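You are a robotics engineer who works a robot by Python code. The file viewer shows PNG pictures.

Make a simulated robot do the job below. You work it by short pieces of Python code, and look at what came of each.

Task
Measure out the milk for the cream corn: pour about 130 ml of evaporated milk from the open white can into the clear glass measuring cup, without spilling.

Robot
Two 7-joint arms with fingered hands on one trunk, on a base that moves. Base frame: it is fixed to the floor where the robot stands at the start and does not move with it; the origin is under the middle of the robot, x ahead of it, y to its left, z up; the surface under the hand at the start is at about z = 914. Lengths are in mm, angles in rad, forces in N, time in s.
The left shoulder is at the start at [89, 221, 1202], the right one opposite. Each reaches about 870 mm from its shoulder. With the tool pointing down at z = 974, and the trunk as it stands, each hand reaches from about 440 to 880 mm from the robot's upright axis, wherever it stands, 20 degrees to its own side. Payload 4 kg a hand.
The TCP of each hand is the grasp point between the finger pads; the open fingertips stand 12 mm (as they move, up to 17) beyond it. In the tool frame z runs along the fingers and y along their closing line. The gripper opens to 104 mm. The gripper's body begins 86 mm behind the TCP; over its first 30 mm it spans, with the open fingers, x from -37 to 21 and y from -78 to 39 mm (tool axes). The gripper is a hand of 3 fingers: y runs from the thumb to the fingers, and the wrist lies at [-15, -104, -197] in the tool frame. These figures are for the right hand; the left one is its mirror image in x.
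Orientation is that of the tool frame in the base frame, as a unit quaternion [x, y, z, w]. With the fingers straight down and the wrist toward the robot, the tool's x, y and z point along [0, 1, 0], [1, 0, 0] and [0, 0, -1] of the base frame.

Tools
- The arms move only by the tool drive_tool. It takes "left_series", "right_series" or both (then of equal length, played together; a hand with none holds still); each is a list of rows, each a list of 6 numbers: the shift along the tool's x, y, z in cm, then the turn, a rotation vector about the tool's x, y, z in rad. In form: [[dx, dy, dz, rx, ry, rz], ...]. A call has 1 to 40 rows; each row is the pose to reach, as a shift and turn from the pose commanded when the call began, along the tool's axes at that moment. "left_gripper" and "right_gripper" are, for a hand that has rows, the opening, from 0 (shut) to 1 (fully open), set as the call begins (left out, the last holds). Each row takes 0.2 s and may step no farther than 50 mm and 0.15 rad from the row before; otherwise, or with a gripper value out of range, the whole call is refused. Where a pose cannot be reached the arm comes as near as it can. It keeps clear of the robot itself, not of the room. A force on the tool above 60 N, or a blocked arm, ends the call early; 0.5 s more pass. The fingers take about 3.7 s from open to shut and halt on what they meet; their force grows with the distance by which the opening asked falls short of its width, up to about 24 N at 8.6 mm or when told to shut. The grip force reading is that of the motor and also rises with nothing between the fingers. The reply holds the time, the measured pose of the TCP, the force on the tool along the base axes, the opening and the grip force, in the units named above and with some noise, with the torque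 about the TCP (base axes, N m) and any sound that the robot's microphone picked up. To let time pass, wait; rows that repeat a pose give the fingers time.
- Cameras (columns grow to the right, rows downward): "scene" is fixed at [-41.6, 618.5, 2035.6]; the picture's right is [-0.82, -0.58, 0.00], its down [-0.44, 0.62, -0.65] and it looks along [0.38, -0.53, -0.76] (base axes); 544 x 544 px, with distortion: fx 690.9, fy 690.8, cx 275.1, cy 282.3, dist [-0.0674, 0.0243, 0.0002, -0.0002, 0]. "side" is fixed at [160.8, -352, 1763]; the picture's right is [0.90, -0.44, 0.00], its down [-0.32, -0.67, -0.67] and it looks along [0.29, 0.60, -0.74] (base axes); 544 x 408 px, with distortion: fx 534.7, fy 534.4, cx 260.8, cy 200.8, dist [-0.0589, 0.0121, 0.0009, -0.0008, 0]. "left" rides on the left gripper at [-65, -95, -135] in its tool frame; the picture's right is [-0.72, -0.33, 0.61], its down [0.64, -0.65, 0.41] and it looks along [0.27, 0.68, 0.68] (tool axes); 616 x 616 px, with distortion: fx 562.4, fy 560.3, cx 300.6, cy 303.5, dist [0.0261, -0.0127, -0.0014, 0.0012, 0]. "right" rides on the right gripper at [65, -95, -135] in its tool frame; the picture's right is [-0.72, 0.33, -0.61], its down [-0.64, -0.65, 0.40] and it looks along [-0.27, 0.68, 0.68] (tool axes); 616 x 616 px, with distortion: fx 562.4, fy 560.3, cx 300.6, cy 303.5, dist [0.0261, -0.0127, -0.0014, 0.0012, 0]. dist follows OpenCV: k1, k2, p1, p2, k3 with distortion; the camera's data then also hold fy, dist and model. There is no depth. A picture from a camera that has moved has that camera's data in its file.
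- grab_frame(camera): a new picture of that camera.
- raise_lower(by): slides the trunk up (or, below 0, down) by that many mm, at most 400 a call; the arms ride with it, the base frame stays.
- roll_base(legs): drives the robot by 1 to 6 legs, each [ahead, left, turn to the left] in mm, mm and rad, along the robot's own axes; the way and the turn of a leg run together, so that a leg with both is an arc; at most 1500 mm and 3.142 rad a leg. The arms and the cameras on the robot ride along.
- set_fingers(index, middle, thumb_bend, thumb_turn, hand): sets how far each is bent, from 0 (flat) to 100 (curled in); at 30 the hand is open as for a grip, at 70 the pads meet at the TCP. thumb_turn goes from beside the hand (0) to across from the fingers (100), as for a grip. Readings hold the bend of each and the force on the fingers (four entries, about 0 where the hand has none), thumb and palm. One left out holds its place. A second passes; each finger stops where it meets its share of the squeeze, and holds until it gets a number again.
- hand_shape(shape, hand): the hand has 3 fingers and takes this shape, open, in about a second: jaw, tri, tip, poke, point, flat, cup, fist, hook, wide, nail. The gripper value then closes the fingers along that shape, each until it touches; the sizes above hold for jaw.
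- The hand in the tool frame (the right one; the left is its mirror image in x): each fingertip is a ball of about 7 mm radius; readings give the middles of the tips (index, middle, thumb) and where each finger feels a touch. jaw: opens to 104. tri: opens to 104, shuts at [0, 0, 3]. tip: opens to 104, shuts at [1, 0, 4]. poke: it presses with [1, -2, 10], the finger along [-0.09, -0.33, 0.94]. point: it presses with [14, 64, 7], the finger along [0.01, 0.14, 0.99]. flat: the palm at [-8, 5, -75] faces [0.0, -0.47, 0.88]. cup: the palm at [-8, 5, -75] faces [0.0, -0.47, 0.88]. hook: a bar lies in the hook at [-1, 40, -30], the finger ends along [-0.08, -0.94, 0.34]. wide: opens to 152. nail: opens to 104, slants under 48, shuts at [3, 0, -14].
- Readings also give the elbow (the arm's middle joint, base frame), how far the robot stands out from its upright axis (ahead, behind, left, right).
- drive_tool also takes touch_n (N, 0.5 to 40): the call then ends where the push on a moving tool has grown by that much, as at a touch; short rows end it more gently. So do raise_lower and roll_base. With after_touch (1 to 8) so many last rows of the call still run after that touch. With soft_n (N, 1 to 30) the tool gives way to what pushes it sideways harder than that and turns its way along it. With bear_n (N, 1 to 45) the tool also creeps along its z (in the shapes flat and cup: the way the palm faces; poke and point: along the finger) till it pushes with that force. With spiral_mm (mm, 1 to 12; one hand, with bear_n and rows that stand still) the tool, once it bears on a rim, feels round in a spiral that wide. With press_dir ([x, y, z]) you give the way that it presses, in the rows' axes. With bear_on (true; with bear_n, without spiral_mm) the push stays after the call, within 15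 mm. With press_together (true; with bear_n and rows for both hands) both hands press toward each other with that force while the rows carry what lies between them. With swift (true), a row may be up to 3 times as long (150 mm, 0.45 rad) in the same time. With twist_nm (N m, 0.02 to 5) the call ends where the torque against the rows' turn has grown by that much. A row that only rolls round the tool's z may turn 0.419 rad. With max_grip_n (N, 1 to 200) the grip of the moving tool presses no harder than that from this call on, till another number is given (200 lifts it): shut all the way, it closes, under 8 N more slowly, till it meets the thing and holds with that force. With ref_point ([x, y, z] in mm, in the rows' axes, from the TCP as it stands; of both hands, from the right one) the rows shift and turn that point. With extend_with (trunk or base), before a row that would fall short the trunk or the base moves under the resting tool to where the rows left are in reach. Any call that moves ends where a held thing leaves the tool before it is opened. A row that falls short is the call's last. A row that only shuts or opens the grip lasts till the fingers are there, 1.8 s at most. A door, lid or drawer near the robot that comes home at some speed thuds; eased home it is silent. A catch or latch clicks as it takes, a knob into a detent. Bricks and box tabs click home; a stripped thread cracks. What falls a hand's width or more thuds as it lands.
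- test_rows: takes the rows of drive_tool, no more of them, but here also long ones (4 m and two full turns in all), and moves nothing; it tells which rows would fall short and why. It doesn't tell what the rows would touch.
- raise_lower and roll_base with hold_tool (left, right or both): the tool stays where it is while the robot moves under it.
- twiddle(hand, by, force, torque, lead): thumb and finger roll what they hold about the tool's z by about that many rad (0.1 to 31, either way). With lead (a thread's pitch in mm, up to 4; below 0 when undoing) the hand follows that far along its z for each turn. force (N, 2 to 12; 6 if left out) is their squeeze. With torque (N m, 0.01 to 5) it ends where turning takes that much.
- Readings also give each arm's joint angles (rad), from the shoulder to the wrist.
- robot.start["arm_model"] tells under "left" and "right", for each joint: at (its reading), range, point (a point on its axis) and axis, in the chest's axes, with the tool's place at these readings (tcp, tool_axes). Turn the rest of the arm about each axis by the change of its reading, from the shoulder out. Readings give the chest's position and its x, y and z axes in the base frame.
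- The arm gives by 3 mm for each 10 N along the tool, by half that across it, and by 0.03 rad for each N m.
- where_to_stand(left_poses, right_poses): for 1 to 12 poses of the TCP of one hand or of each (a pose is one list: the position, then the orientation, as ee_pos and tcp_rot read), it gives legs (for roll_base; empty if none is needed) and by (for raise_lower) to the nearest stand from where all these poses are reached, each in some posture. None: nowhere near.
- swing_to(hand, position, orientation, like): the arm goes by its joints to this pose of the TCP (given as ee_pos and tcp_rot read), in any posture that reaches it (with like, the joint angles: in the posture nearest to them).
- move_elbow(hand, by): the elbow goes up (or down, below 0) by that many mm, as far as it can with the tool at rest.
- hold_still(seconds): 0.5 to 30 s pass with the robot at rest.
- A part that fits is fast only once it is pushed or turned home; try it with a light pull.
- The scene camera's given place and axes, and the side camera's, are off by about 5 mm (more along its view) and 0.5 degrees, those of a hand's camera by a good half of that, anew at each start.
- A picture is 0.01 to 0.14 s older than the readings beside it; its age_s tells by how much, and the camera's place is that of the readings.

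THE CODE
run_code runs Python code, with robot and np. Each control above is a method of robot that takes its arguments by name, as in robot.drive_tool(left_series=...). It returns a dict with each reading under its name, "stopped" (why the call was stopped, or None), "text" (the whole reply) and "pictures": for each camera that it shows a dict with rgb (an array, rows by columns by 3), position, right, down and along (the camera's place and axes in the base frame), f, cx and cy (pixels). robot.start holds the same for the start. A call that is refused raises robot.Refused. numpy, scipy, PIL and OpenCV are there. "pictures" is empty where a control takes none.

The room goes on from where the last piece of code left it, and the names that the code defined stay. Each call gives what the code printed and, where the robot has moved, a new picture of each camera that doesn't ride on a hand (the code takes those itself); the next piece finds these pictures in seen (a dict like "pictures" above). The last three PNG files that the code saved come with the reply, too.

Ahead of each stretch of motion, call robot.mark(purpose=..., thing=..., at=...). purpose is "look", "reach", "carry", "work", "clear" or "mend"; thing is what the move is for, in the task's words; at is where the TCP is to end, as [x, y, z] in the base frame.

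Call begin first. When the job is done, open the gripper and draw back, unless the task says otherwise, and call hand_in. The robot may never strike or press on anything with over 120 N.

Request:
begin()

```text
The code runs in /workdir/runs/start0.
t: 0.0
left_ee_pos: [477.8, 307.9, 1289.8]
left_tcp_rot: [0.708, 0.707, 0.0, -0.001]
left_contact_force: [0.0, 0.0, 0.0]
left_wrist_torque: [0.0, -0.03, 0.02]
left_gripper_width: 103.5
left_gripper_force: 0.1
left_shape: jaw
left_bend: [30.0, 30.0, 30.0, 97.0]
left_finger forces: [0.1, 0.1, 0.1, 0.0, 0.0, 0.0]
left_fingertips: [[-5.7, 57.5, 2.6], [11.0, 58.7, 3.9], [-0.3, -59.7, 2.5]]
left_joint angles: [1.182, 1.417, -0.209, 1.929, 1.518, -1.901, 0.73]
left_elbow: [233.0, 500.5, 1260.4]
right_ee_pos: [571.9, -170.9, 1264.8]
right_tcp_rot: [0.708, 0.706, -0.001, 0.0]
right_contact_force: [0.0, -0.1, 0.7]
right_wrist_torque: [-0.03, -0.02, -0.02]
right_gripper_width: 103.5
right_gripper_force: 0.0
right_shape: jaw
right_bend: [30.0, 30.0, 30.0, 97.0]
right_finger forces: [0.0, 0.1, 0.0, 0.0, 0.0, 0.0]
right_fingertips: [[6.1, 57.4, 3.0], [-10.6, 58.1, 4.0], [0.0, -58.6, 1.4]]
right_joint angles: [1.71, 1.199, -0.977, 1.765, 1.456, -1.621, 0.948]
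right_elbow: [304.8, -429.3, 1325.8]
trunk travel left (down, up): [-604.0, 336.0]
robot x, y, heading: [0.5, -1.9, -0.0]
stands out: [649.0, 307.0, 579.0, 499.0]
chest position: [3.9, 0.8, 1188.7]
chest axes: [[1.0, 0.0, -0.0024], [0.0, 1.0, -0.0005], [0.0024, 0.0005, 1.0]]
at 0 s; pictures: scene, side
```

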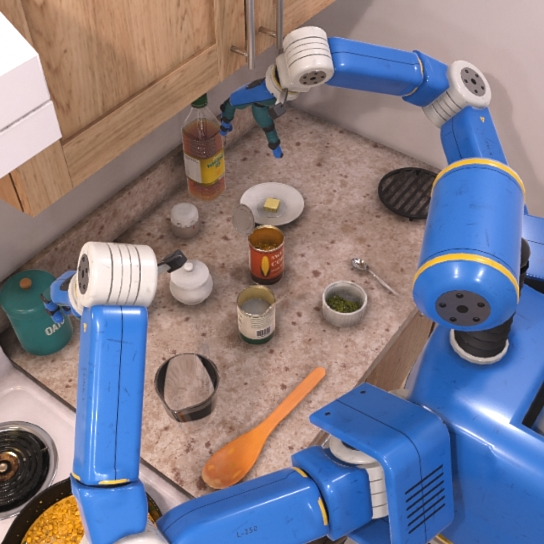

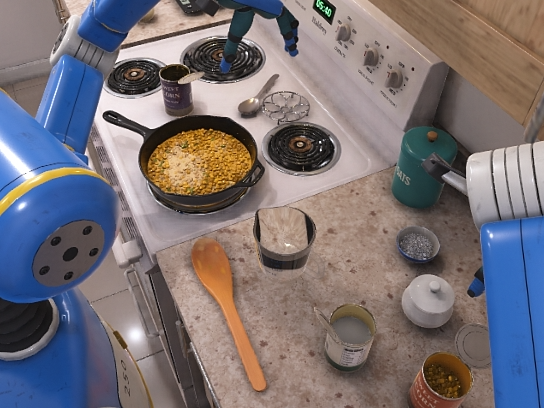

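```python
from PIL import Image
import cv2
print(robot.start.keys())
print(robot.start['text'] if 'text' in robot.start else '')
P={}
for c in ['scene','side','left','right']:
    r=robot.grab_frame(camera=c)
    P[c]=r['pictures'][c]
    print(c,{k:v for k,v in P[c].items() if k!='rgb'})
def save(p,name,box=None,s=1):
    im=Image.fromarray(np.asarray(p['rgb']).astype(np.uint8))
    if box: im=im.crop(box)
    if s!=1: im=im.resize((int(im.width*s),int(im.height*s)),Image.LANCZOS)
    im.save(name)
save(P['left'],'l.png',s=1.5);save(P['right'],'r.png',s=1.5)
save(P['side'],'s.png',(220,170,460,408),4)
print(robot.start['arm_model'])
```

```text
dict_keys(['stopped', 'text', 't', 'left_ee_pos', 'left_tcp_rot', 'left_contact_force', 'left_wrist_torque', 'left_gripper_width', 'left_gripper_force', 'left_shape', 'left_bend', 'left_finger forces', 'left_fingertips', 'left_joint angles', 'left_elbow', 'right_ee_pos', 'right_tcp_rot', 'right_contact_force', 'right_wrist_torque', 'right_gripper_width', 'right_gripper_force', 'right_shape', 'right_bend', 'right_finger forces', 'right_fingertips', 'right_joint angles', 'right_elbow', 'trunk travel left (down, up)', 'robot x, y, heading', 'stands out', 'chest position', 'chest axes', 'pictures', 'arm_model'])
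t: 0.0
left_ee_pos: [477.8, 307.9, 1289.8]
left_tcp_rot: [0.708, 0.707, 0.0, -0.001]
left_contact_force: [0.0, 0.0, 0.0]
left_wrist_torque: [0.0, -0.03, 0.02]
left_gripper_width: 103.5
left_gripper_force: 0.1
left_shape: jaw
left_bend: [30.0, 30.0, 30.0, 97.0]
left_finger forces: [0.1, 0.1, 0.1, 0.0, 0.0, 0.0]
left_fingertips: [[-5.7, 57.5, 2.6], [11.0, 58.7, 3.9], [-0.3, -59.7, 2.5]]
left_joint angles: [1.182, 1.417, -0.209, 1.929, 1.518, -1.901, 0.73]
left_elbow: [233.0, 500.5, 1260.4]
right_ee_pos: [571.9, -170.9, 1264.8]
right_tcp_rot: [0.708, 0.706, -0.001, 0.0]
right_contact_force: [0.0, -0.1, 0.7]
right_wrist_torque: [-0.03, -0.02, -0.02]
right_gripper_width: 103.5
right_gripper_force: 0.0
right_shape: jaw
right_bend: [30.0, 30.0, 30.0, 97.0]
right_finger forces: [0.0, 0.1, 0.0, 0.0, 0.0, 0.0]
right_fingertips: [[6.1, 57.4, 3.0], [-10.6, 58.1, 4.0], [0.0, -58.6, 1.4]]
right_joint angles: [1.71, 1.199, -0.977, 1.765, 1.456, -1.621, 0.948]
right_elbow: [304.8, -429.3, 1325.8]
trunk travel left (down, up): [-604.0, 336.0]
robot x, y, heading: [0.5, -1.9, -0.0]
stands out: [649.0, 307.0, 579.0, 499.0]
chest position: [3.9, 0.8, 1188.7]
chest axes: [[1.0, 0.0, -0.0024], [0.0, 1.0, -0.0005], [0.0024, 0.0005, 1.0]]
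scene {'position': array([ -41.6,  618.5, 2035.6]), 'right': array([-0.8167, -0.577 ,  0.    ]), 'down': array([-0.4368,  0.6183, -0.6534]), 'along': array([ 0.377 , -0.5337, -0.757 ]), 'f': 690.9, 'cx': 275.1, 'cy': 282.3, 'fy': 690.8, 'dist': array([-0.0674,  0.0243,  0.0002, -0.0002,  0.    ]), 'model': 'radial', 'age_s': 0.028}
side {'position': array([ 160.8, -352. , 1763. ]), 'right': array([ 0.9003, -0.4352,  0.    ]), 'down': array([-0.3242, -0.6707, -0.6672]), 'along': array([ 0.2903,  0.6007, -0.7449]), 'f': 534.7, 'cx': 260.8, 'cy': 200.8, 'fy': 534.4, 'dist': array([-0.0589,  0.0121,  0.0009, -0.0008,  0.    ]), 'model': 'radial', 'age_s': 0.034}
left {'position': array([ 383. ,  243.1, 1423.5]), 'right': array([-0.3263, -0.7194, -0.6132]), 'down': array([-0.653 ,  0.6405, -0.4041]), 'along': array([ 0.6835,  0.2686, -0.6788]), 'f': 562.4, 'cx': 300.6, 'cy': 303.5, 'fy': 560.3, 'dist': array([ 0.0261, -0.0127, -0.0014,  0.0012,  0.    ]), 'model': 'radial', 'age_s': 0.027}
right {'position': array([ 479.3, -104.3, 1399.8]), 'right': array([ 0.3246, -0.7196,  0.6139]), 'down': array([-0.6537, -0.6397, -0.4043]), 'along': array([ 0.6836, -0.27  , -0.6781]), 'f': 562.4, 'cx': 300.6, 'cy': 303.5, 'fy': 560.3, 'dist': array([ 0.0261, -0.0127, -0.0014,  0.0012,  0.    ]), 'model': 'radial', 'age_s': 0.024}
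{'left': {'at': [1.18176, 1.41686, -0.21014, 1.92894, 1.51861, -1.90031, 0.73007], 'range': [[-1.15192, 2.96706], [-0.40143, 2.56563], [-2.56563, 2.56563], [0.03491, 2.51327], [-2.86234, 2.86234], [-2.00713, 2.00713], [-3.00197, 3.00197]], 'point': [[67.1, 154.3, 1.1], [86.2, 220.5, 13.5], [125.1, 307.7, 23.8], [232.3, 501.0, 71.2], [286.8, 458.3, 152.4], [366.4, 321.0, 301.2], [399.7, 321.0, 257.4]], 'axis': [[0.0007, -0.9552, -0.296], [0.3771, -0.2739, 0.8847], [-0.4055, -0.9077, -0.1082], [0.7357, -0.2539, -0.6279], [-0.3659, 0.6312, -0.6839], [-0.5309, -0.7452, -0.4037], [-0.6048, -0.0005, 0.7964]], 'slides': [False, False, False, False, False, False, False], 'tcp': [471.6, 306.0, 104.3], 'tool_axes': [[-0.0004, 1.0, 0.0004], [1.0, 0.0004, 0.0038], [0.0038, 0.0004, -1.0]]}, 'right': {'at': [1.71007, 1.19834, -0.97738, 1.7647, 1.45613, -1.62211, 0.94736], 'range': [[-1.15192, 2.96706], [-0.40143, 2.56563], [-2.56563, 2.56563], [0.03491, 2.51327], [-2.86234, 2.86234], [-2.00713, 2.00713], [-3.00197, 3.00197]], 'point': [[67.1, -155.7, 0.9], [87.5, -218.7, 23.5], [146.7, -288.0, 53.7], [301.6, -429.2, 138.2], [367.4, -363.6, 190.6], [461.9, -187.5, 276.5], [495.2, -187.5, 232.7]], 'axis': [[-0.0007, -0.9555, 0.295], [0.1412, -0.2921, -0.9459], [0.6161, -0.722, 0.3149], [-0.5504, -0.1086, 0.8278], [0.4343, 0.8096, 0.3949], [0.6454, -0.5855, 0.4906], [0.6053, 0.0003, -0.796]], 'slides': [False, False, False, False, False, False, False], 'tcp': [567.3, -172.2, 79.7], 'tool_axes': [[0.0014, 1.0, 0.0014], [1.0, -0.0014, 0.0044], [0.0044, 0.0014, -1.0]]}}
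at 0 s; pictures: l.png, r.png, s.png
```

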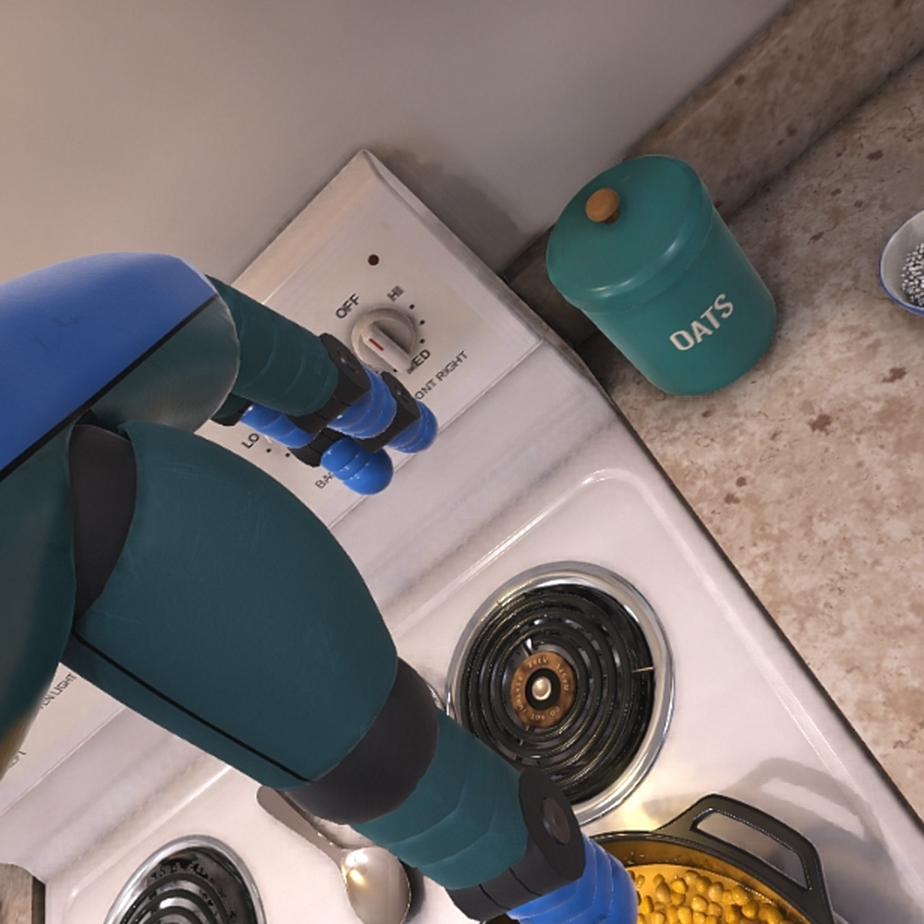

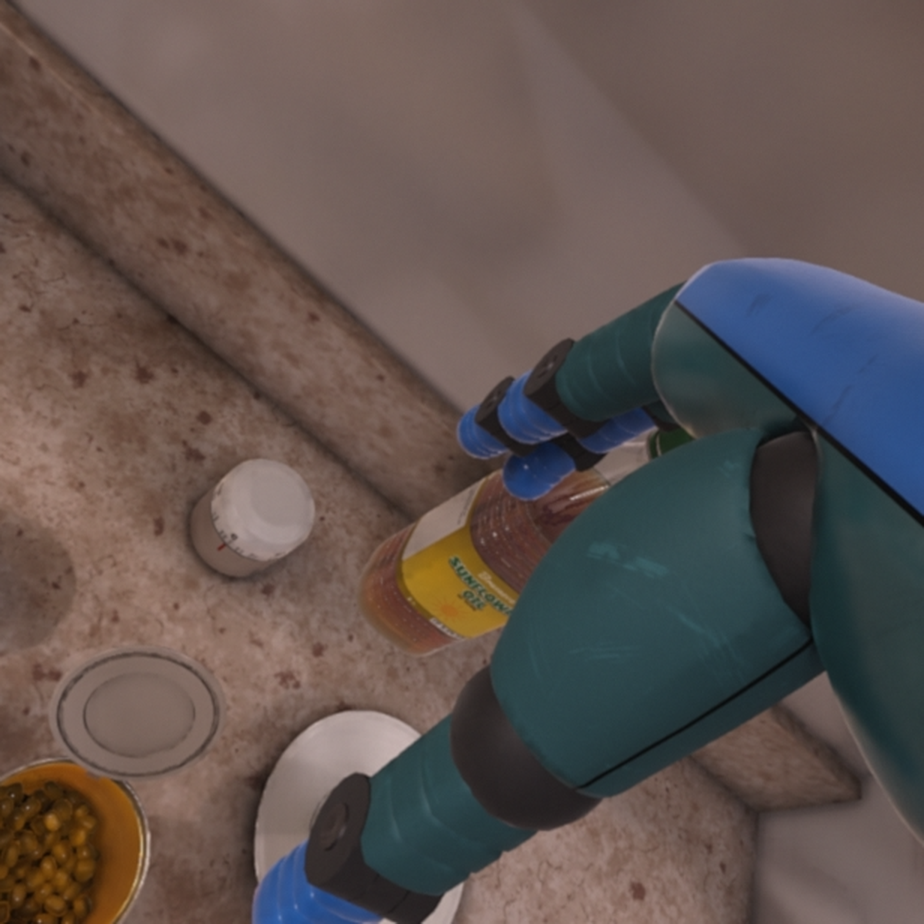

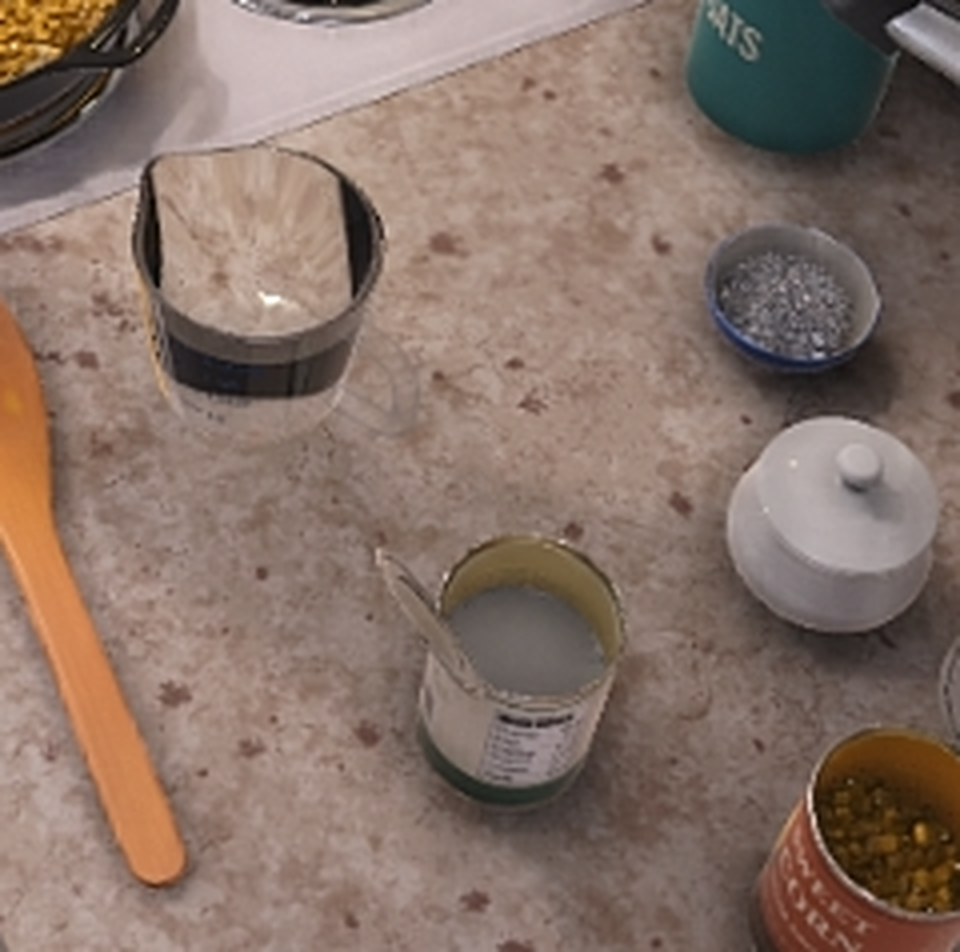

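```python
def grab(c,n=1):
    acc=None
    for i in range(n):
        p=robot.grab_frame(camera=c)['pictures'][c]
        a=np.asarray(p['rgb']).astype(float)
        acc=a if acc is None else acc+a
    p=dict(p);p['rgb']=np.clip(acc/n+.5,0,255).astype(np.uint8)
    return p
S0=grab('scene',8);D0=grab('side',8)
save(S0,'a.png',(140,270,300,430),6)
save(D0,'b.png',(240,195,340,295),10)
save(D0,'c.png',(295,285,395,385),10)
print(robot.grab_frame(camera='side').keys())
```

```text
dict_keys(['stopped', 'text', 'taken', 'pictures'])
at 0 s; pictures: a.png, b.png, c.png
```

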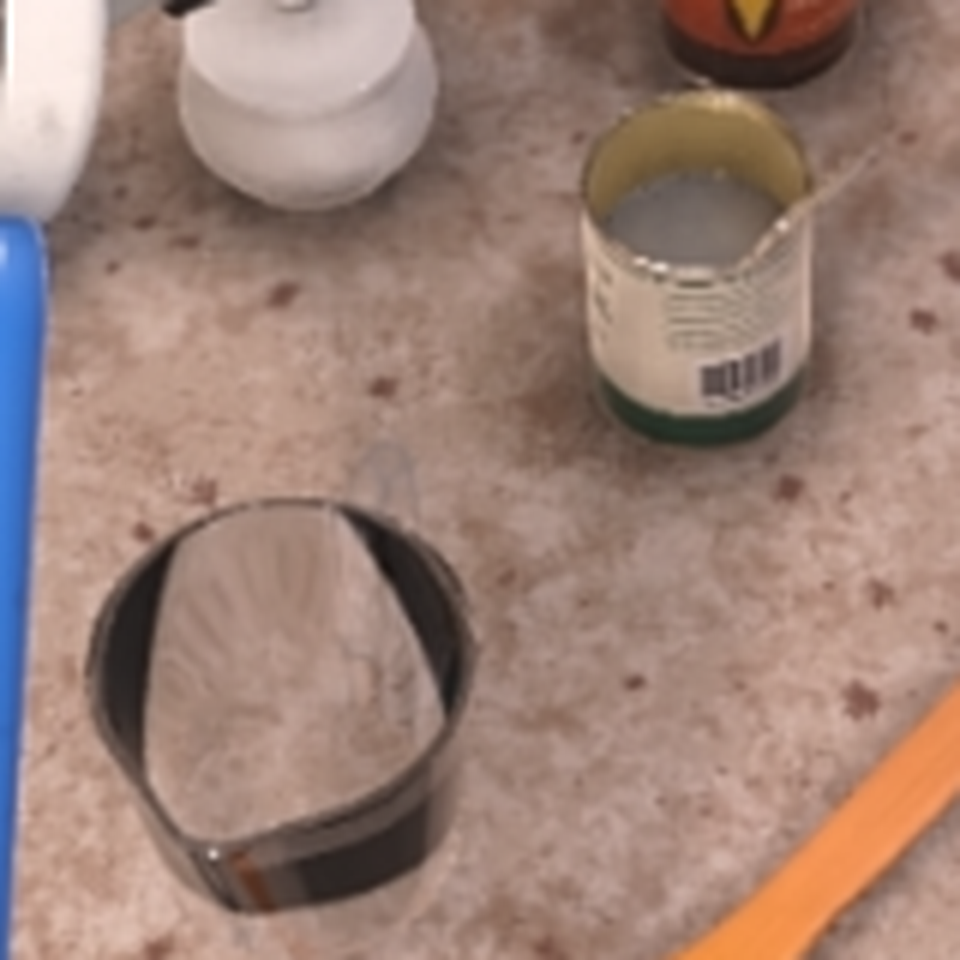

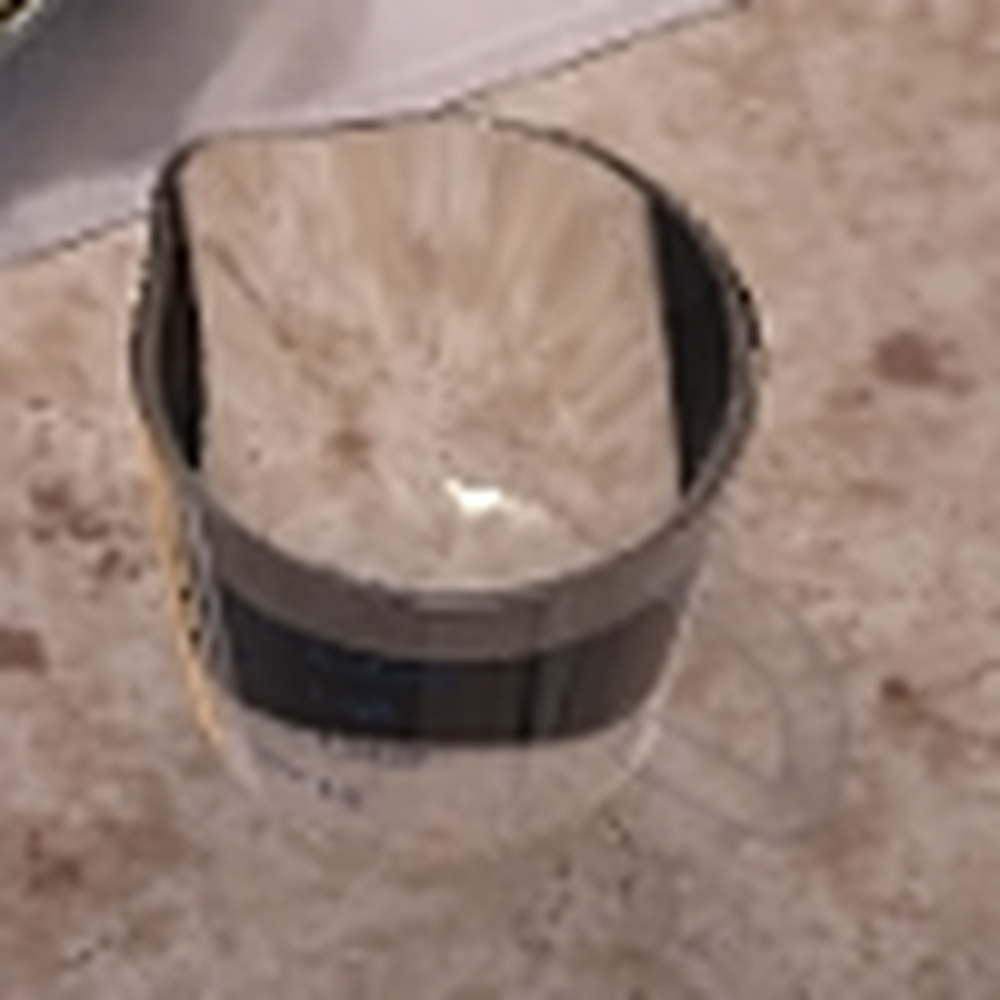

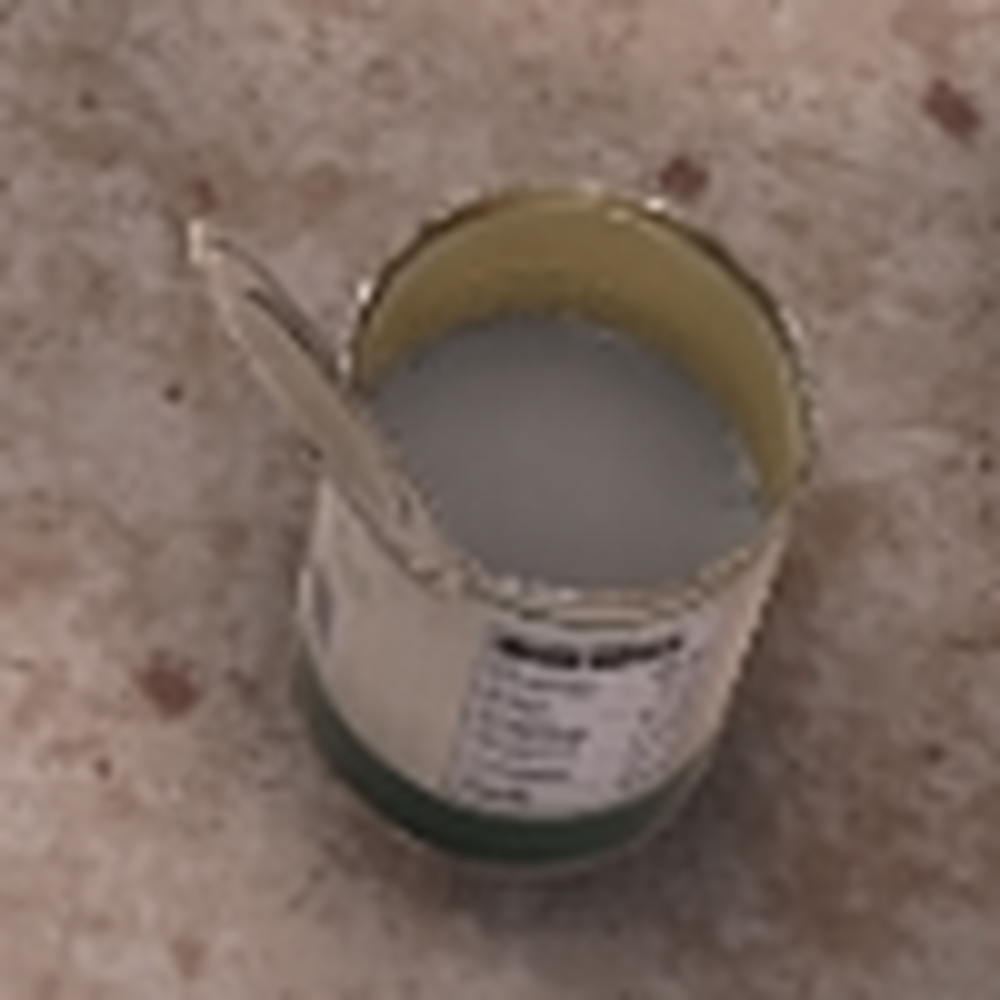

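```python
from scipy.optimize import least_squares
from scipy.spatial.transform import Rotation as Rot, Slerp
from PIL import ImageDraw
def KD(p): return np.array([[p['f'],0,p['cx']],[0,p['fy'],p['cy']],[0,0,1.]]),np.array(p['dist'],float)
def RC(p): return np.array([p['right'],p['down'],p['along']])
def proj(p,X):
    X=np.atleast_2d(X).astype(float);K,D=KD(p)
    Xc=(X-p['position'])@RC(p).T
    return cv2.projectPoints(Xc,np.zeros(3),np.zeros(3),K,D)[0][:,0]
def ray(p,uv):
    K,D=KD(p);uv=np.atleast_2d(uv).astype(float)
    n=cv2.undistortPoints(uv[:,None],K,D)[:,0]
    d=np.c_[n,np.ones(len(n))]@RC(p)
    return d/np.linalg.norm(d,axis=1)[:,None]
def onz(p,uv,z):
    d=ray(p,uv);return p['position']+d*((z-p['position'][2])/d[:,2])[:,None]
def tri(obs):
    A=np.zeros((3,3));b=np.zeros(3)
    for p,uv in obs:
        d=ray(p,uv)[0];M=np.eye(3)-np.outer(d,d);A+=M;b+=M@p['position']
    X=np.linalg.solve(A,b)
    return X,[np.round(proj(p,X)[0]-np.ravel(uv),2) for p,uv in obs]
def un(pts,x0,y0,s): return np.array(pts,float)/s+[x0-.5,y0-.5]
def circ(c,r,z,n=90):
    a=np.linspace(0,2*np.pi,n+1);return np.c_[c[0]+r*np.cos(a),c[1]+r*np.sin(a),np.full(n+1,z)]
def fitc(p,uv,z):
    X=onz(p,uv,z)[:,:2]
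    s=least_squares(lambda q:np.linalg.norm(X-q[:2],axis=1)-q[2],[*X.mean(0),30]);return s.x.round(1),np.std(s.fun).round(2)
np.set_printoptions(precision=3,suppress=True,linewidth=160)
canS=un([(583,190),(597,143),(640,105),(700,89),(760,106),(800,150),(812,190),(730,275),(690,279),(645,268),(600,233)],140,270,6)
canD=un([(345,385),(370,295),(440,222),(560,186),(655,207),(745,270),(800,370),(806,450),(770,540),(690,597),(600,612),(510,595)],295,285,10)
cupS=un([(88,672),(105,600),(170,530),(285,498),(380,516),(445,575),(475,655),(460,725),(420,775),(100,730)],140,270,6)
cupD=un([(135,345),(150,430),(210,520),(320,585),(450,610),(580,588),(690,515),(755,410),(762,340),(725,255),(650,183),(560,135)],240,195,10)
for z in [990,1000,1010,1020,1030]:
    print(z,'can',fitc(S0,canS,z),fitc(D0,canD,z))
for z in [990,1000,1010,1020,1030,1040]:
    print(z,'cup',fitc(S0,cupS,z),fitc(D0,cupD,z))
# table features
print(tri([(S0,un([(385,386)],140,270,6)),(D0,un([(683,178)],295,285,10))]))
print(tri([(S0,un([(283,295)],140,270,6)),(D0,un([(950,110)],295,285,10))]))
print(tri([(S0,un([(790,488)],140,270,6)),(D0,un([(170,685)],295,285,10))]))
print(tri([(S0,un([(860,698)],140,270,6)),(D0,un([(174,692)],220,170,4))]))
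print(tri([(S0,un([(635,682)],140,270,6)),(D0,un([(262,573)],220,170,4))]))
print('spout',tri([(S0,un([(205,855)],140,270,6)),(D0,un([(180,150)],240,195,10))]))
```

```text
990 can (array([483.6, -59.3,  38.3]), np.float64(1.21)) (array([478.9, -33.5,  37.8]), np.float64(0.59))
1000 can (array([478.6, -52.8,  38. ]), np.float64(1.2)) (array([474.7, -37.6,  37.3]), np.float64(0.59))
1010 can (array([473.5, -46.3,  37.6]), np.float64(1.18)) (array([470.6, -41.7,  36.8]), np.float64(0.58))
1020 can (array([468.5, -39.9,  37.2]), np.float64(1.17)) (array([466.5, -45.9,  36.3]), np.float64(0.57))
1030 can (array([463.5, -33.4,  36.9]), np.float64(1.16)) (array([462.4, -50. ,  35.8]), np.float64(0.56))
990 cup (array([476.5, 160. ,  58.2]), np.float64(1.11)) (array([469.6, 187.6,  58. ]), np.float64(0.48))
1000 cup (array([471.5, 164.4,  57.6]), np.float64(1.1)) (array([465.6, 180.6,  57.3]), np.float64(0.48))
1010 cup (array([466.6, 168.8,  57. ]), np.float64(1.09)) (array([461.6, 173.6,  56.5]), np.float64(0.47))
1020 cup (array([461.6, 173.2,  56.5]), np.float64(1.08)) (array([457.6, 166.6,  55.8]), np.float64(0.46))
1030 cup (array([456.7, 177.6,  55.9]), np.float64(1.06)) (array([453.6, 159.6,  55. ]), np.float64(0.46))
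1040 cup (array([451.7, 181.9,  55.4]), np.float64(1.05)) (array([449.6, 152.7,  54.3]), np.float64(0.45))
(array([551.104,  25.621, 918.353]), [array([0.71, 0.53]), array([ 0.72, -0.59])])
(array([603.418,  16.029, 918.625]), [array([0.76, 0.61]), array([ 0.8 , -0.66])])
(array([417.873, -19.775, 917.071]), [array([0.4 , 0.22]), array([ 0.37, -0.3 ])])
(array([352.419,  33.599, 917.63 ]), [array([0.55, 0.3 ]), array([ 0.5 , -0.39])])
(array([414.04 ,  69.39 , 916.528]), [array([0.69, 0.43]), array([ 0.64, -0.51])])
spout (array([ 438.004,  233.826, 1016.21 ]), [array([0.51, 0.34]), array([ 0.39, -0.33])])
at 0 s; pictures: none, as the robot has not moved
```

```python
def overlay(p,curves,name,box=None,s=4,cols=None):
    im=Image.fromarray(p['rgb'])
    if box is None: box=(0,0,im.width,im.height)
    im=im.crop(box);im=im.resize((int(im.width*s),int(im.height*s)),Image.LANCZOS);d=ImageDraw.Draw(im)
    cols=cols or ['red','lime','cyan','yellow','magenta','blue','orange']
    for i,c in enumerate(curves):
        uv=(proj(p,c)-[box[0]-.5,box[1]-.5])*s
        for u in uv: d.ellipse([u[0]-1.2,u[1]-1.2,u[0]+1.2,u[1]+1.2],fill=cols[i%len(cols)])
    im.save(name);return im
milkD=un([(372,395),(420,345),(490,317),(560,311),(640,335),(710,400),(752,470),(762,515)],295,285,10)
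milkS=un([(605,222),(640,187),(695,170),(750,181),(785,207)],140,270,6)
for z in [975,980,985,990]:
    print(z,fitc(D0,milkD,z),np.linalg.norm(onz(D0,milkD,z)[:,:2]-[468.9,-43.4],axis=1),np.linalg.norm(onz(S0,milkS,z)[:,:2]-[471.4,-43.6],axis=1))
overlay(D0,[circ((468.9,-43.4),36.6,1014.2),circ((468.9,-43.4),36.6,917.5),circ((468.9,-43.4),35.6,982)],'a.png',(295,285,395,385),10)
overlay(S0,[circ((471.4,-43.6),37,1014.2),circ((471.4,-43.6),37,917.5),circ((471.4,-43.6),36,982),circ((464.5,170.6),56.5,1014.2),circ((464.5,170.6),45,917.5)],'b.png',(140,270,300,440),6)
overlay(D0,[circ((459.9,170.6),56.2,1014.2),circ((459.9,170.6),45,917.5)],'c.png',(240,195,340,295),10)
for n,uv,z in [('corncan',(266,238),1027),('sugar',(191,283),950),('ramekin',(344,297),965),('spoon end',(320,372),925),('spoon bowl',(210,480),930),('tspoon',(358,263),920),('tspoon end',(399,295),920),('plate',(272,204),930),('edge',(418,308),917),('edge',(318,435),917),('trivet',(410,193),930),('oil',(206,188),917)]:
    print(n,onz(S0,uv,z))
print('handle',tri([(S0,un([(385,443)],140,270,6)),(D0,un([(835,690)],240,195,10))]))
```

```text
975 (array([471.9, -40.7,  33.3]), np.float64(0.45)) [34.172 35.579 36.488 37.667 37.76  35.686 35.352 35.086] [35.175 36.76  37.961 36.816 35.357]
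980 (array([469.9, -42.7,  33.1]), np.float64(0.45)) [33.105 33.601 33.835 34.702 34.811 33.258 33.758 34.09 ] [33.265 33.268 33.834 33.216 33.014]
985 (array([467.9, -44.7,  32.9]), np.float64(0.44)) [32.254 31.769 31.24  31.745 31.872 30.921 32.345 33.308] [31.753 29.93  29.707 29.746 31.024]
990 (array([466. , -46.7,  32.7]), np.float64(0.44)) [31.638 30.109 28.719 28.798 28.946 28.698 31.137 32.756] [30.7   26.805 25.581 26.458 29.46 ]
corncan [[ 544.842 -179.485 1027.   ]]
sugar [[640.518 -44.578 950.   ]]
ramekin [[ 355.848 -184.359  965.   ]]
spoon end [[310.66  -28.974 925.   ]]
spoon bowl [[342.878 266.322 930.   ]]
tspoon [[ 398.034 -318.268  920.   ]]
tspoon end [[ 280.677 -289.638  920.   ]]
plate [[ 654.95  -354.966  930.   ]]
edge [[ 232.213 -283.882  917.   ]]
edge [[242.689  82.076 917.   ]]
trivet [[ 408.411 -577.274  930.   ]]
oil [[ 827.271 -320.529  917.   ]]
handle (array([494.064,  85.593, 999.454]), [array([0.84, 0.62]), array([ 0.81, -0.67])])
at 0 s; pictures: a.png, b.png, c.png
```

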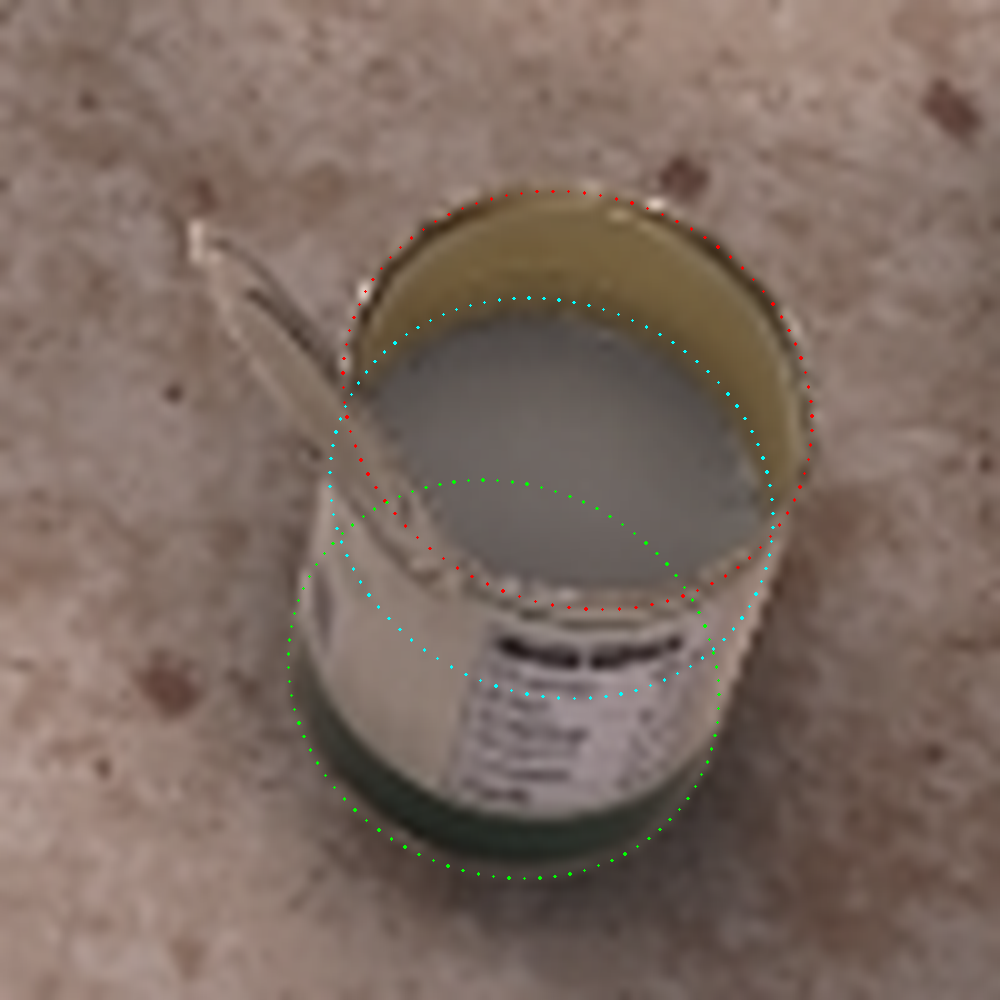

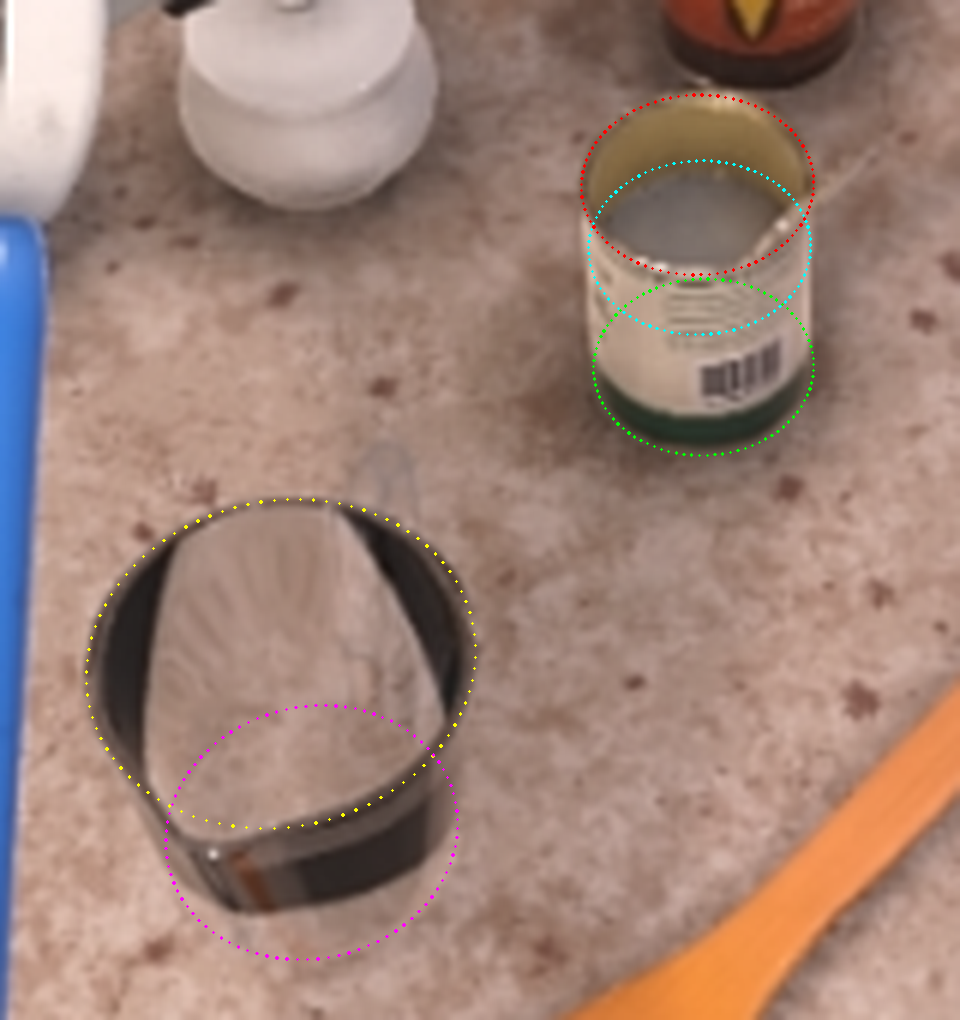

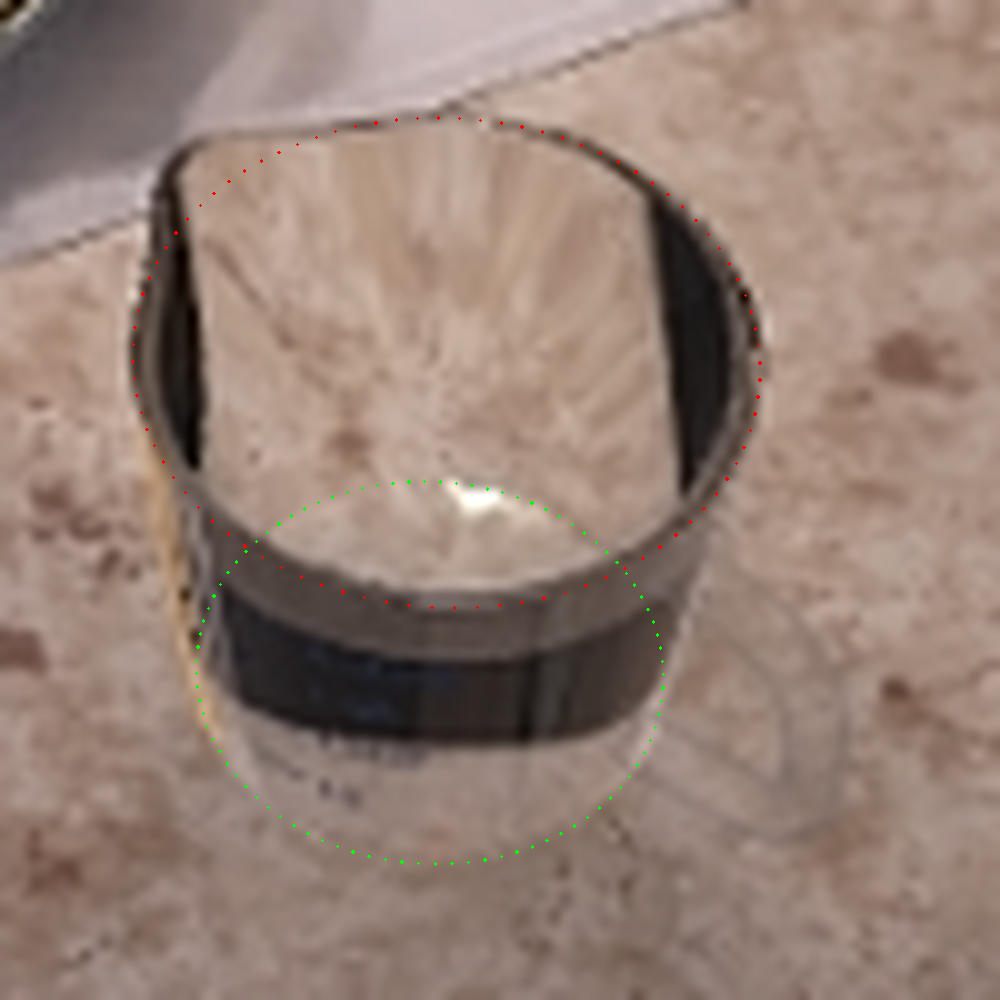

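```python
def lidpts(c,ztop,phi,al,r=34,n=120,rh=35):
    e=np.array([np.cos(phi),np.sin(phi),0]);t=np.array([-e[1],e[0],0])
    h=np.array([c[0],c[1],ztop])+rh*e
    u=-e*np.cos(al)+np.array([0,0,1])*np.sin(al)
    a=np.linspace(0,2*np.pi,n)
    return h+r*u+r*np.outer(np.cos(a),u)+r*np.outer(np.sin(a),t)
lidD=un([(195,228),(250,255),(320,345),(390,460),(445,555),(440,585),(370,530),(290,420),(220,300)],295,285,10)
lidS=un([(885,148),(850,178),(800,212),(770,238),(748,262)],140,270,6)
def dcurve(p,X,uv):
    q=proj(p,X);a=q[:-1];b=q[1:];out=[]
    for u in uv:
        t=np.clip(((u-a)*(b-a)).sum(1)/(((b-a)**2).sum(1)+1e-12),0,1)
        out.append(np.linalg.norm(a+t[:,None]*(b-a)-u,axis=1).min())
    return np.array(out)
f=lambda q:np.r_[dcurve(D0,lidpts((468.9,-43.4),1013,*q),lidD),dcurve(S0,lidpts((471.4,-43.6),1013,*q),lidS)]
s=least_squares(f,[np.pi,2.0,34]);print(np.degrees(s.x[:2]),s.x[2],s.fun);LID=s.x
overlay(D0,[lidpts((468.9,-43.4),1013,*LID)],'a.png',(295,285,395,385),8)
st=robot.start
def pose(r,h='right'): return np.array(r[h+'_ee_pos'],float),Rot.from_quat(r[h+'_tcp_rot'])
p,R=pose(st);tips=p+R.apply(st['right_fingertips'])
print(proj(P['right'],tips)*1.5)
overlay(S0,[tips,[p],[p+R.apply([-15,-104,-197])],[P['right']['position']]],'b.png',(200,10,360,170),6)
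p,R=pose(st,'left');tips=p+R.apply(st['left_fingertips'])
overlay(D0,[tips,[p]],'c.png',(190,0,330,100),7)
```

```text
[176.084 114.   ] 37.994535186750554 [0.439 0.494 1.545 1.875 2.501 0.857 0.758 0.188 0.463 1.412 0.61  0.608 0.016 0.038]
[[480.975 441.703]
 [525.2   483.097]
 [293.536 931.684]]
at 0 s; pictures: a.png, b.png, c.png
```

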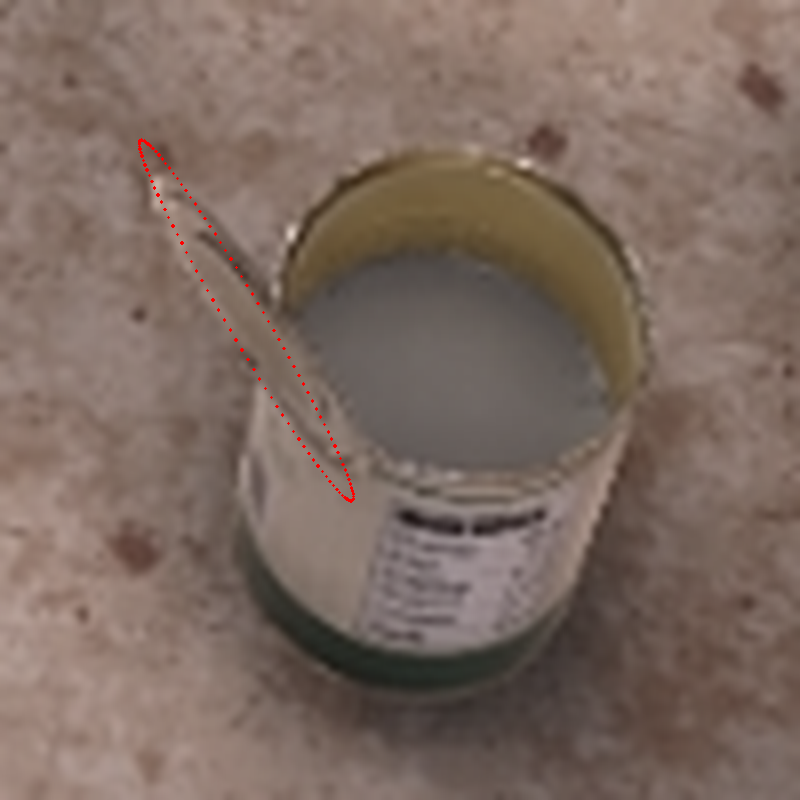

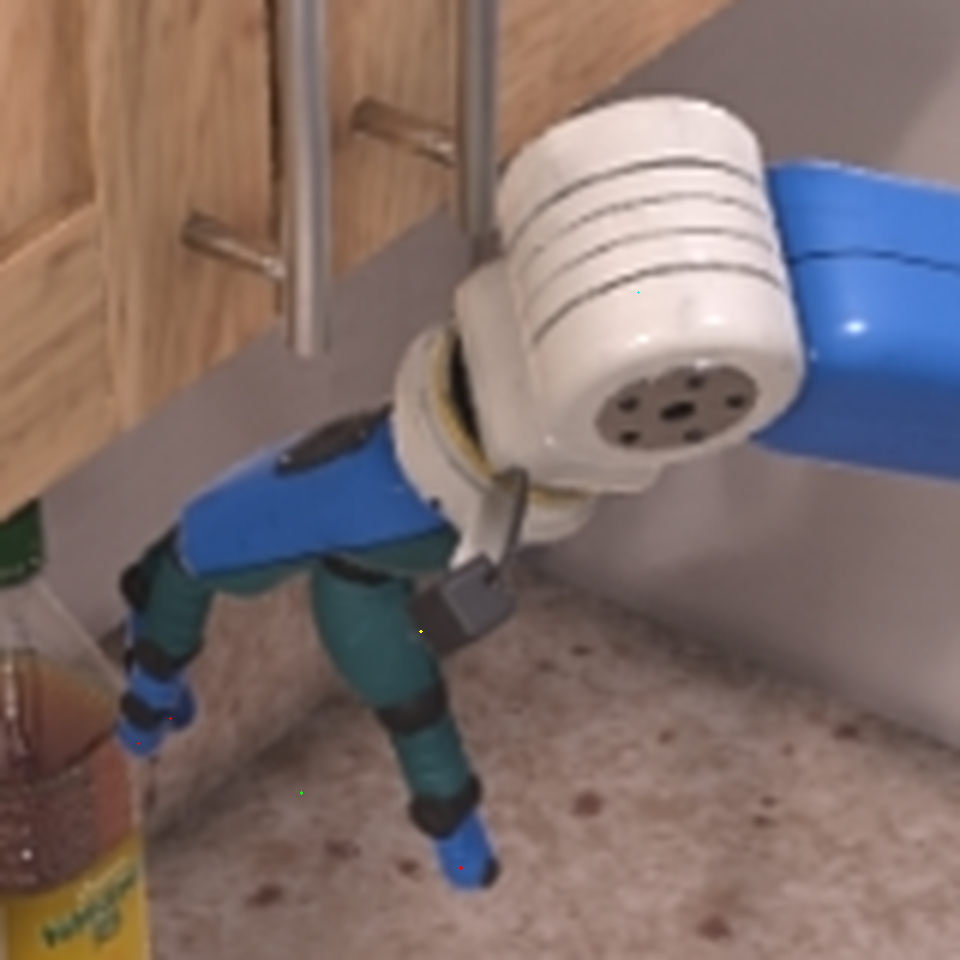

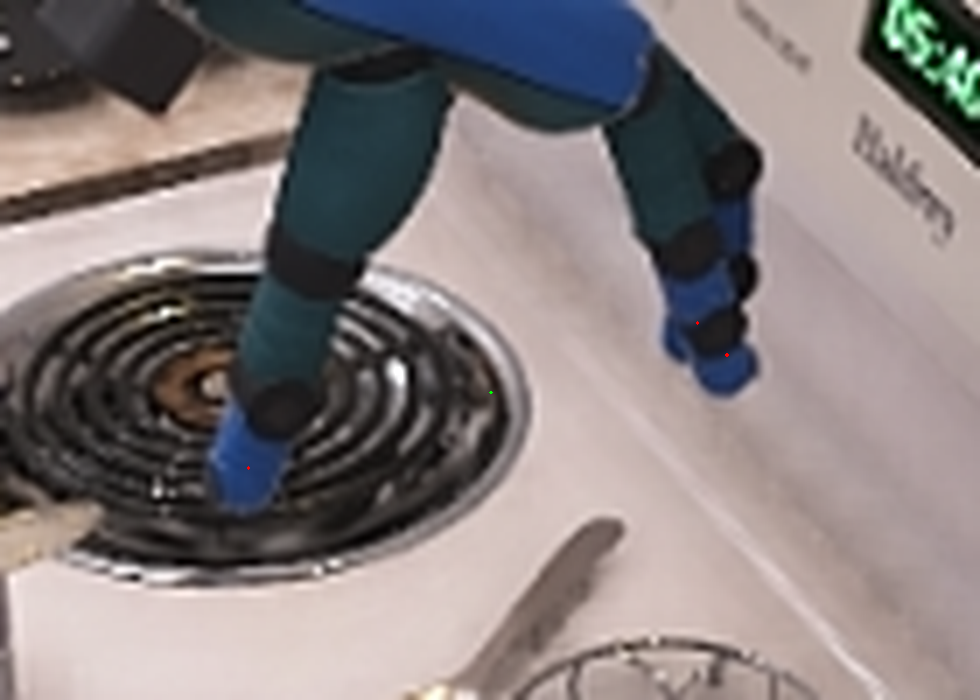

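```python
pR,RR=pose(st);pL,RL=pose(st,'left')
for n,a,b in [('thMCP',(412,708),(520,755)),('thIP',(447,808),(365,860)),('iPIP',(160,660),(560,398)),('iDIP',(146,706),(508,418)),('itip',(138,737),(482,433))]:
    X,e=tri([(S0,un([a],200,10,6)),(P['right'],un([b],0,0,1.5))]);print(n,RR.inv().apply(X-pR),e)
for n,a,b in [('thMCP',(315,268),(375,745)),('thIP',(272,403),(515,850)),('iPIP',(685,250),(335,385)),('iDIP',(715,328),(390,412)),('itip',(727,370),(413,428))]:
    X,e=tri([(D0,un([a],190,0,7)),(P['left'],un([b],0,0,1.5))]);print(n,RL.inv().apply(X-pL),e)
AM=st['arm_model']
def fk(q,h='right',chest=None,axes=None):
    m=AM[h];Rm=np.eye(3);t=np.zeros(3);pts=[]
    for i in range(7):
        a=np.array(m['axis'][i]);a=a/np.linalg.norm(a);pt=np.array(m['point'][i])
        pts.append(Rm@pt+t)
        Ri=Rot.from_rotvec(a*(q[i]-m['at'][i])).as_matrix()
        t=t+Rm@(pt-Ri@pt);Rm=Rm@Ri
    p=Rm@np.array(m['tcp'])+t;Rt=Rm@np.array(m['tool_axes']).T
    c=np.array(st['chest position'] if chest is None else chest);A=np.array(st['chest axes'] if axes is None else axes).T
    return A@p+c,A@Rt,np.array(pts)@A.T+c
print(fk(st['right_joint angles']))
print('ramekin',fitc(S0,[(322,296),(344,281),(367,297),(345,314)],965),onz(S0,(343,327),917.5))
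save(S0,'a.png',(220,180,440,400),4.5)
save(S0,'b.png',None,1.8)
save(D0,'c.png',None,1.8)
```

```text
thMCP [ 11.38  -47.654 -59.038] [array([-1.  , -0.36]), array([-1.32, 11.2 ])]
thIP [  3.258 -53.117 -20.18 ] [array([-1.32,  0.04]), array([ 1.57, 11.92])]
iPIP [ 10.58   42.652 -35.626] [array([0.11, 0.46]), array([ 2.51, -1.01])]
iDIP [ 10.976  48.852 -16.8  ] [array([0.16, 0.37]), array([ 1.79, -1.02])]
itip [ 9.374 54.352 -2.544] [array([0.1 , 0.13]), array([ 0.61, -0.43])]
thMCP [ -0.942 -40.378 -44.598] [array([ 1.08, -1.03]), array([6.48, 9.18])]
thIP [  5.655 -48.711  -8.626] [array([ 1.33, -0.53]), array([3.34, 9.84])]
iPIP [ -9.38   43.807 -32.379] [array([ 0.35, -1.3 ]), array([5.72, 2.93])]
iDIP [-7.084 53.925 -8.423] [array([ 0.46, -1.18]), array([4.63, 2.87])]
itip [-4.825 59.124  5.181] [array([ 0.56, -1.25]), array([4.65, 3.13])]
(array([ 571.481, -171.37 , 1267.392]), array([[ 0.002,  1.   ,  0.003],
       [ 1.   , -0.002,  0.002],
       [ 0.002,  0.003, -1.   ]]), array([[  71.002, -154.9  , 1189.517],
       [  91.457, -217.889, 1212.098],
       [ 150.681, -287.215, 1242.192],
       [ 305.675, -428.481, 1326.407],
       [ 371.597, -362.882, 1378.655],
       [ 466.315, -186.779, 1464.31 ],
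       [ 499.562, -186.758, 1420.469]]))
ramekin (array([ 354.8, -184.6,   44.2]), np.float64(1.13)) [[ 333.799 -151.432  917.5  ]]
at 0 s; pictures: a.png, b.png, c.png
```

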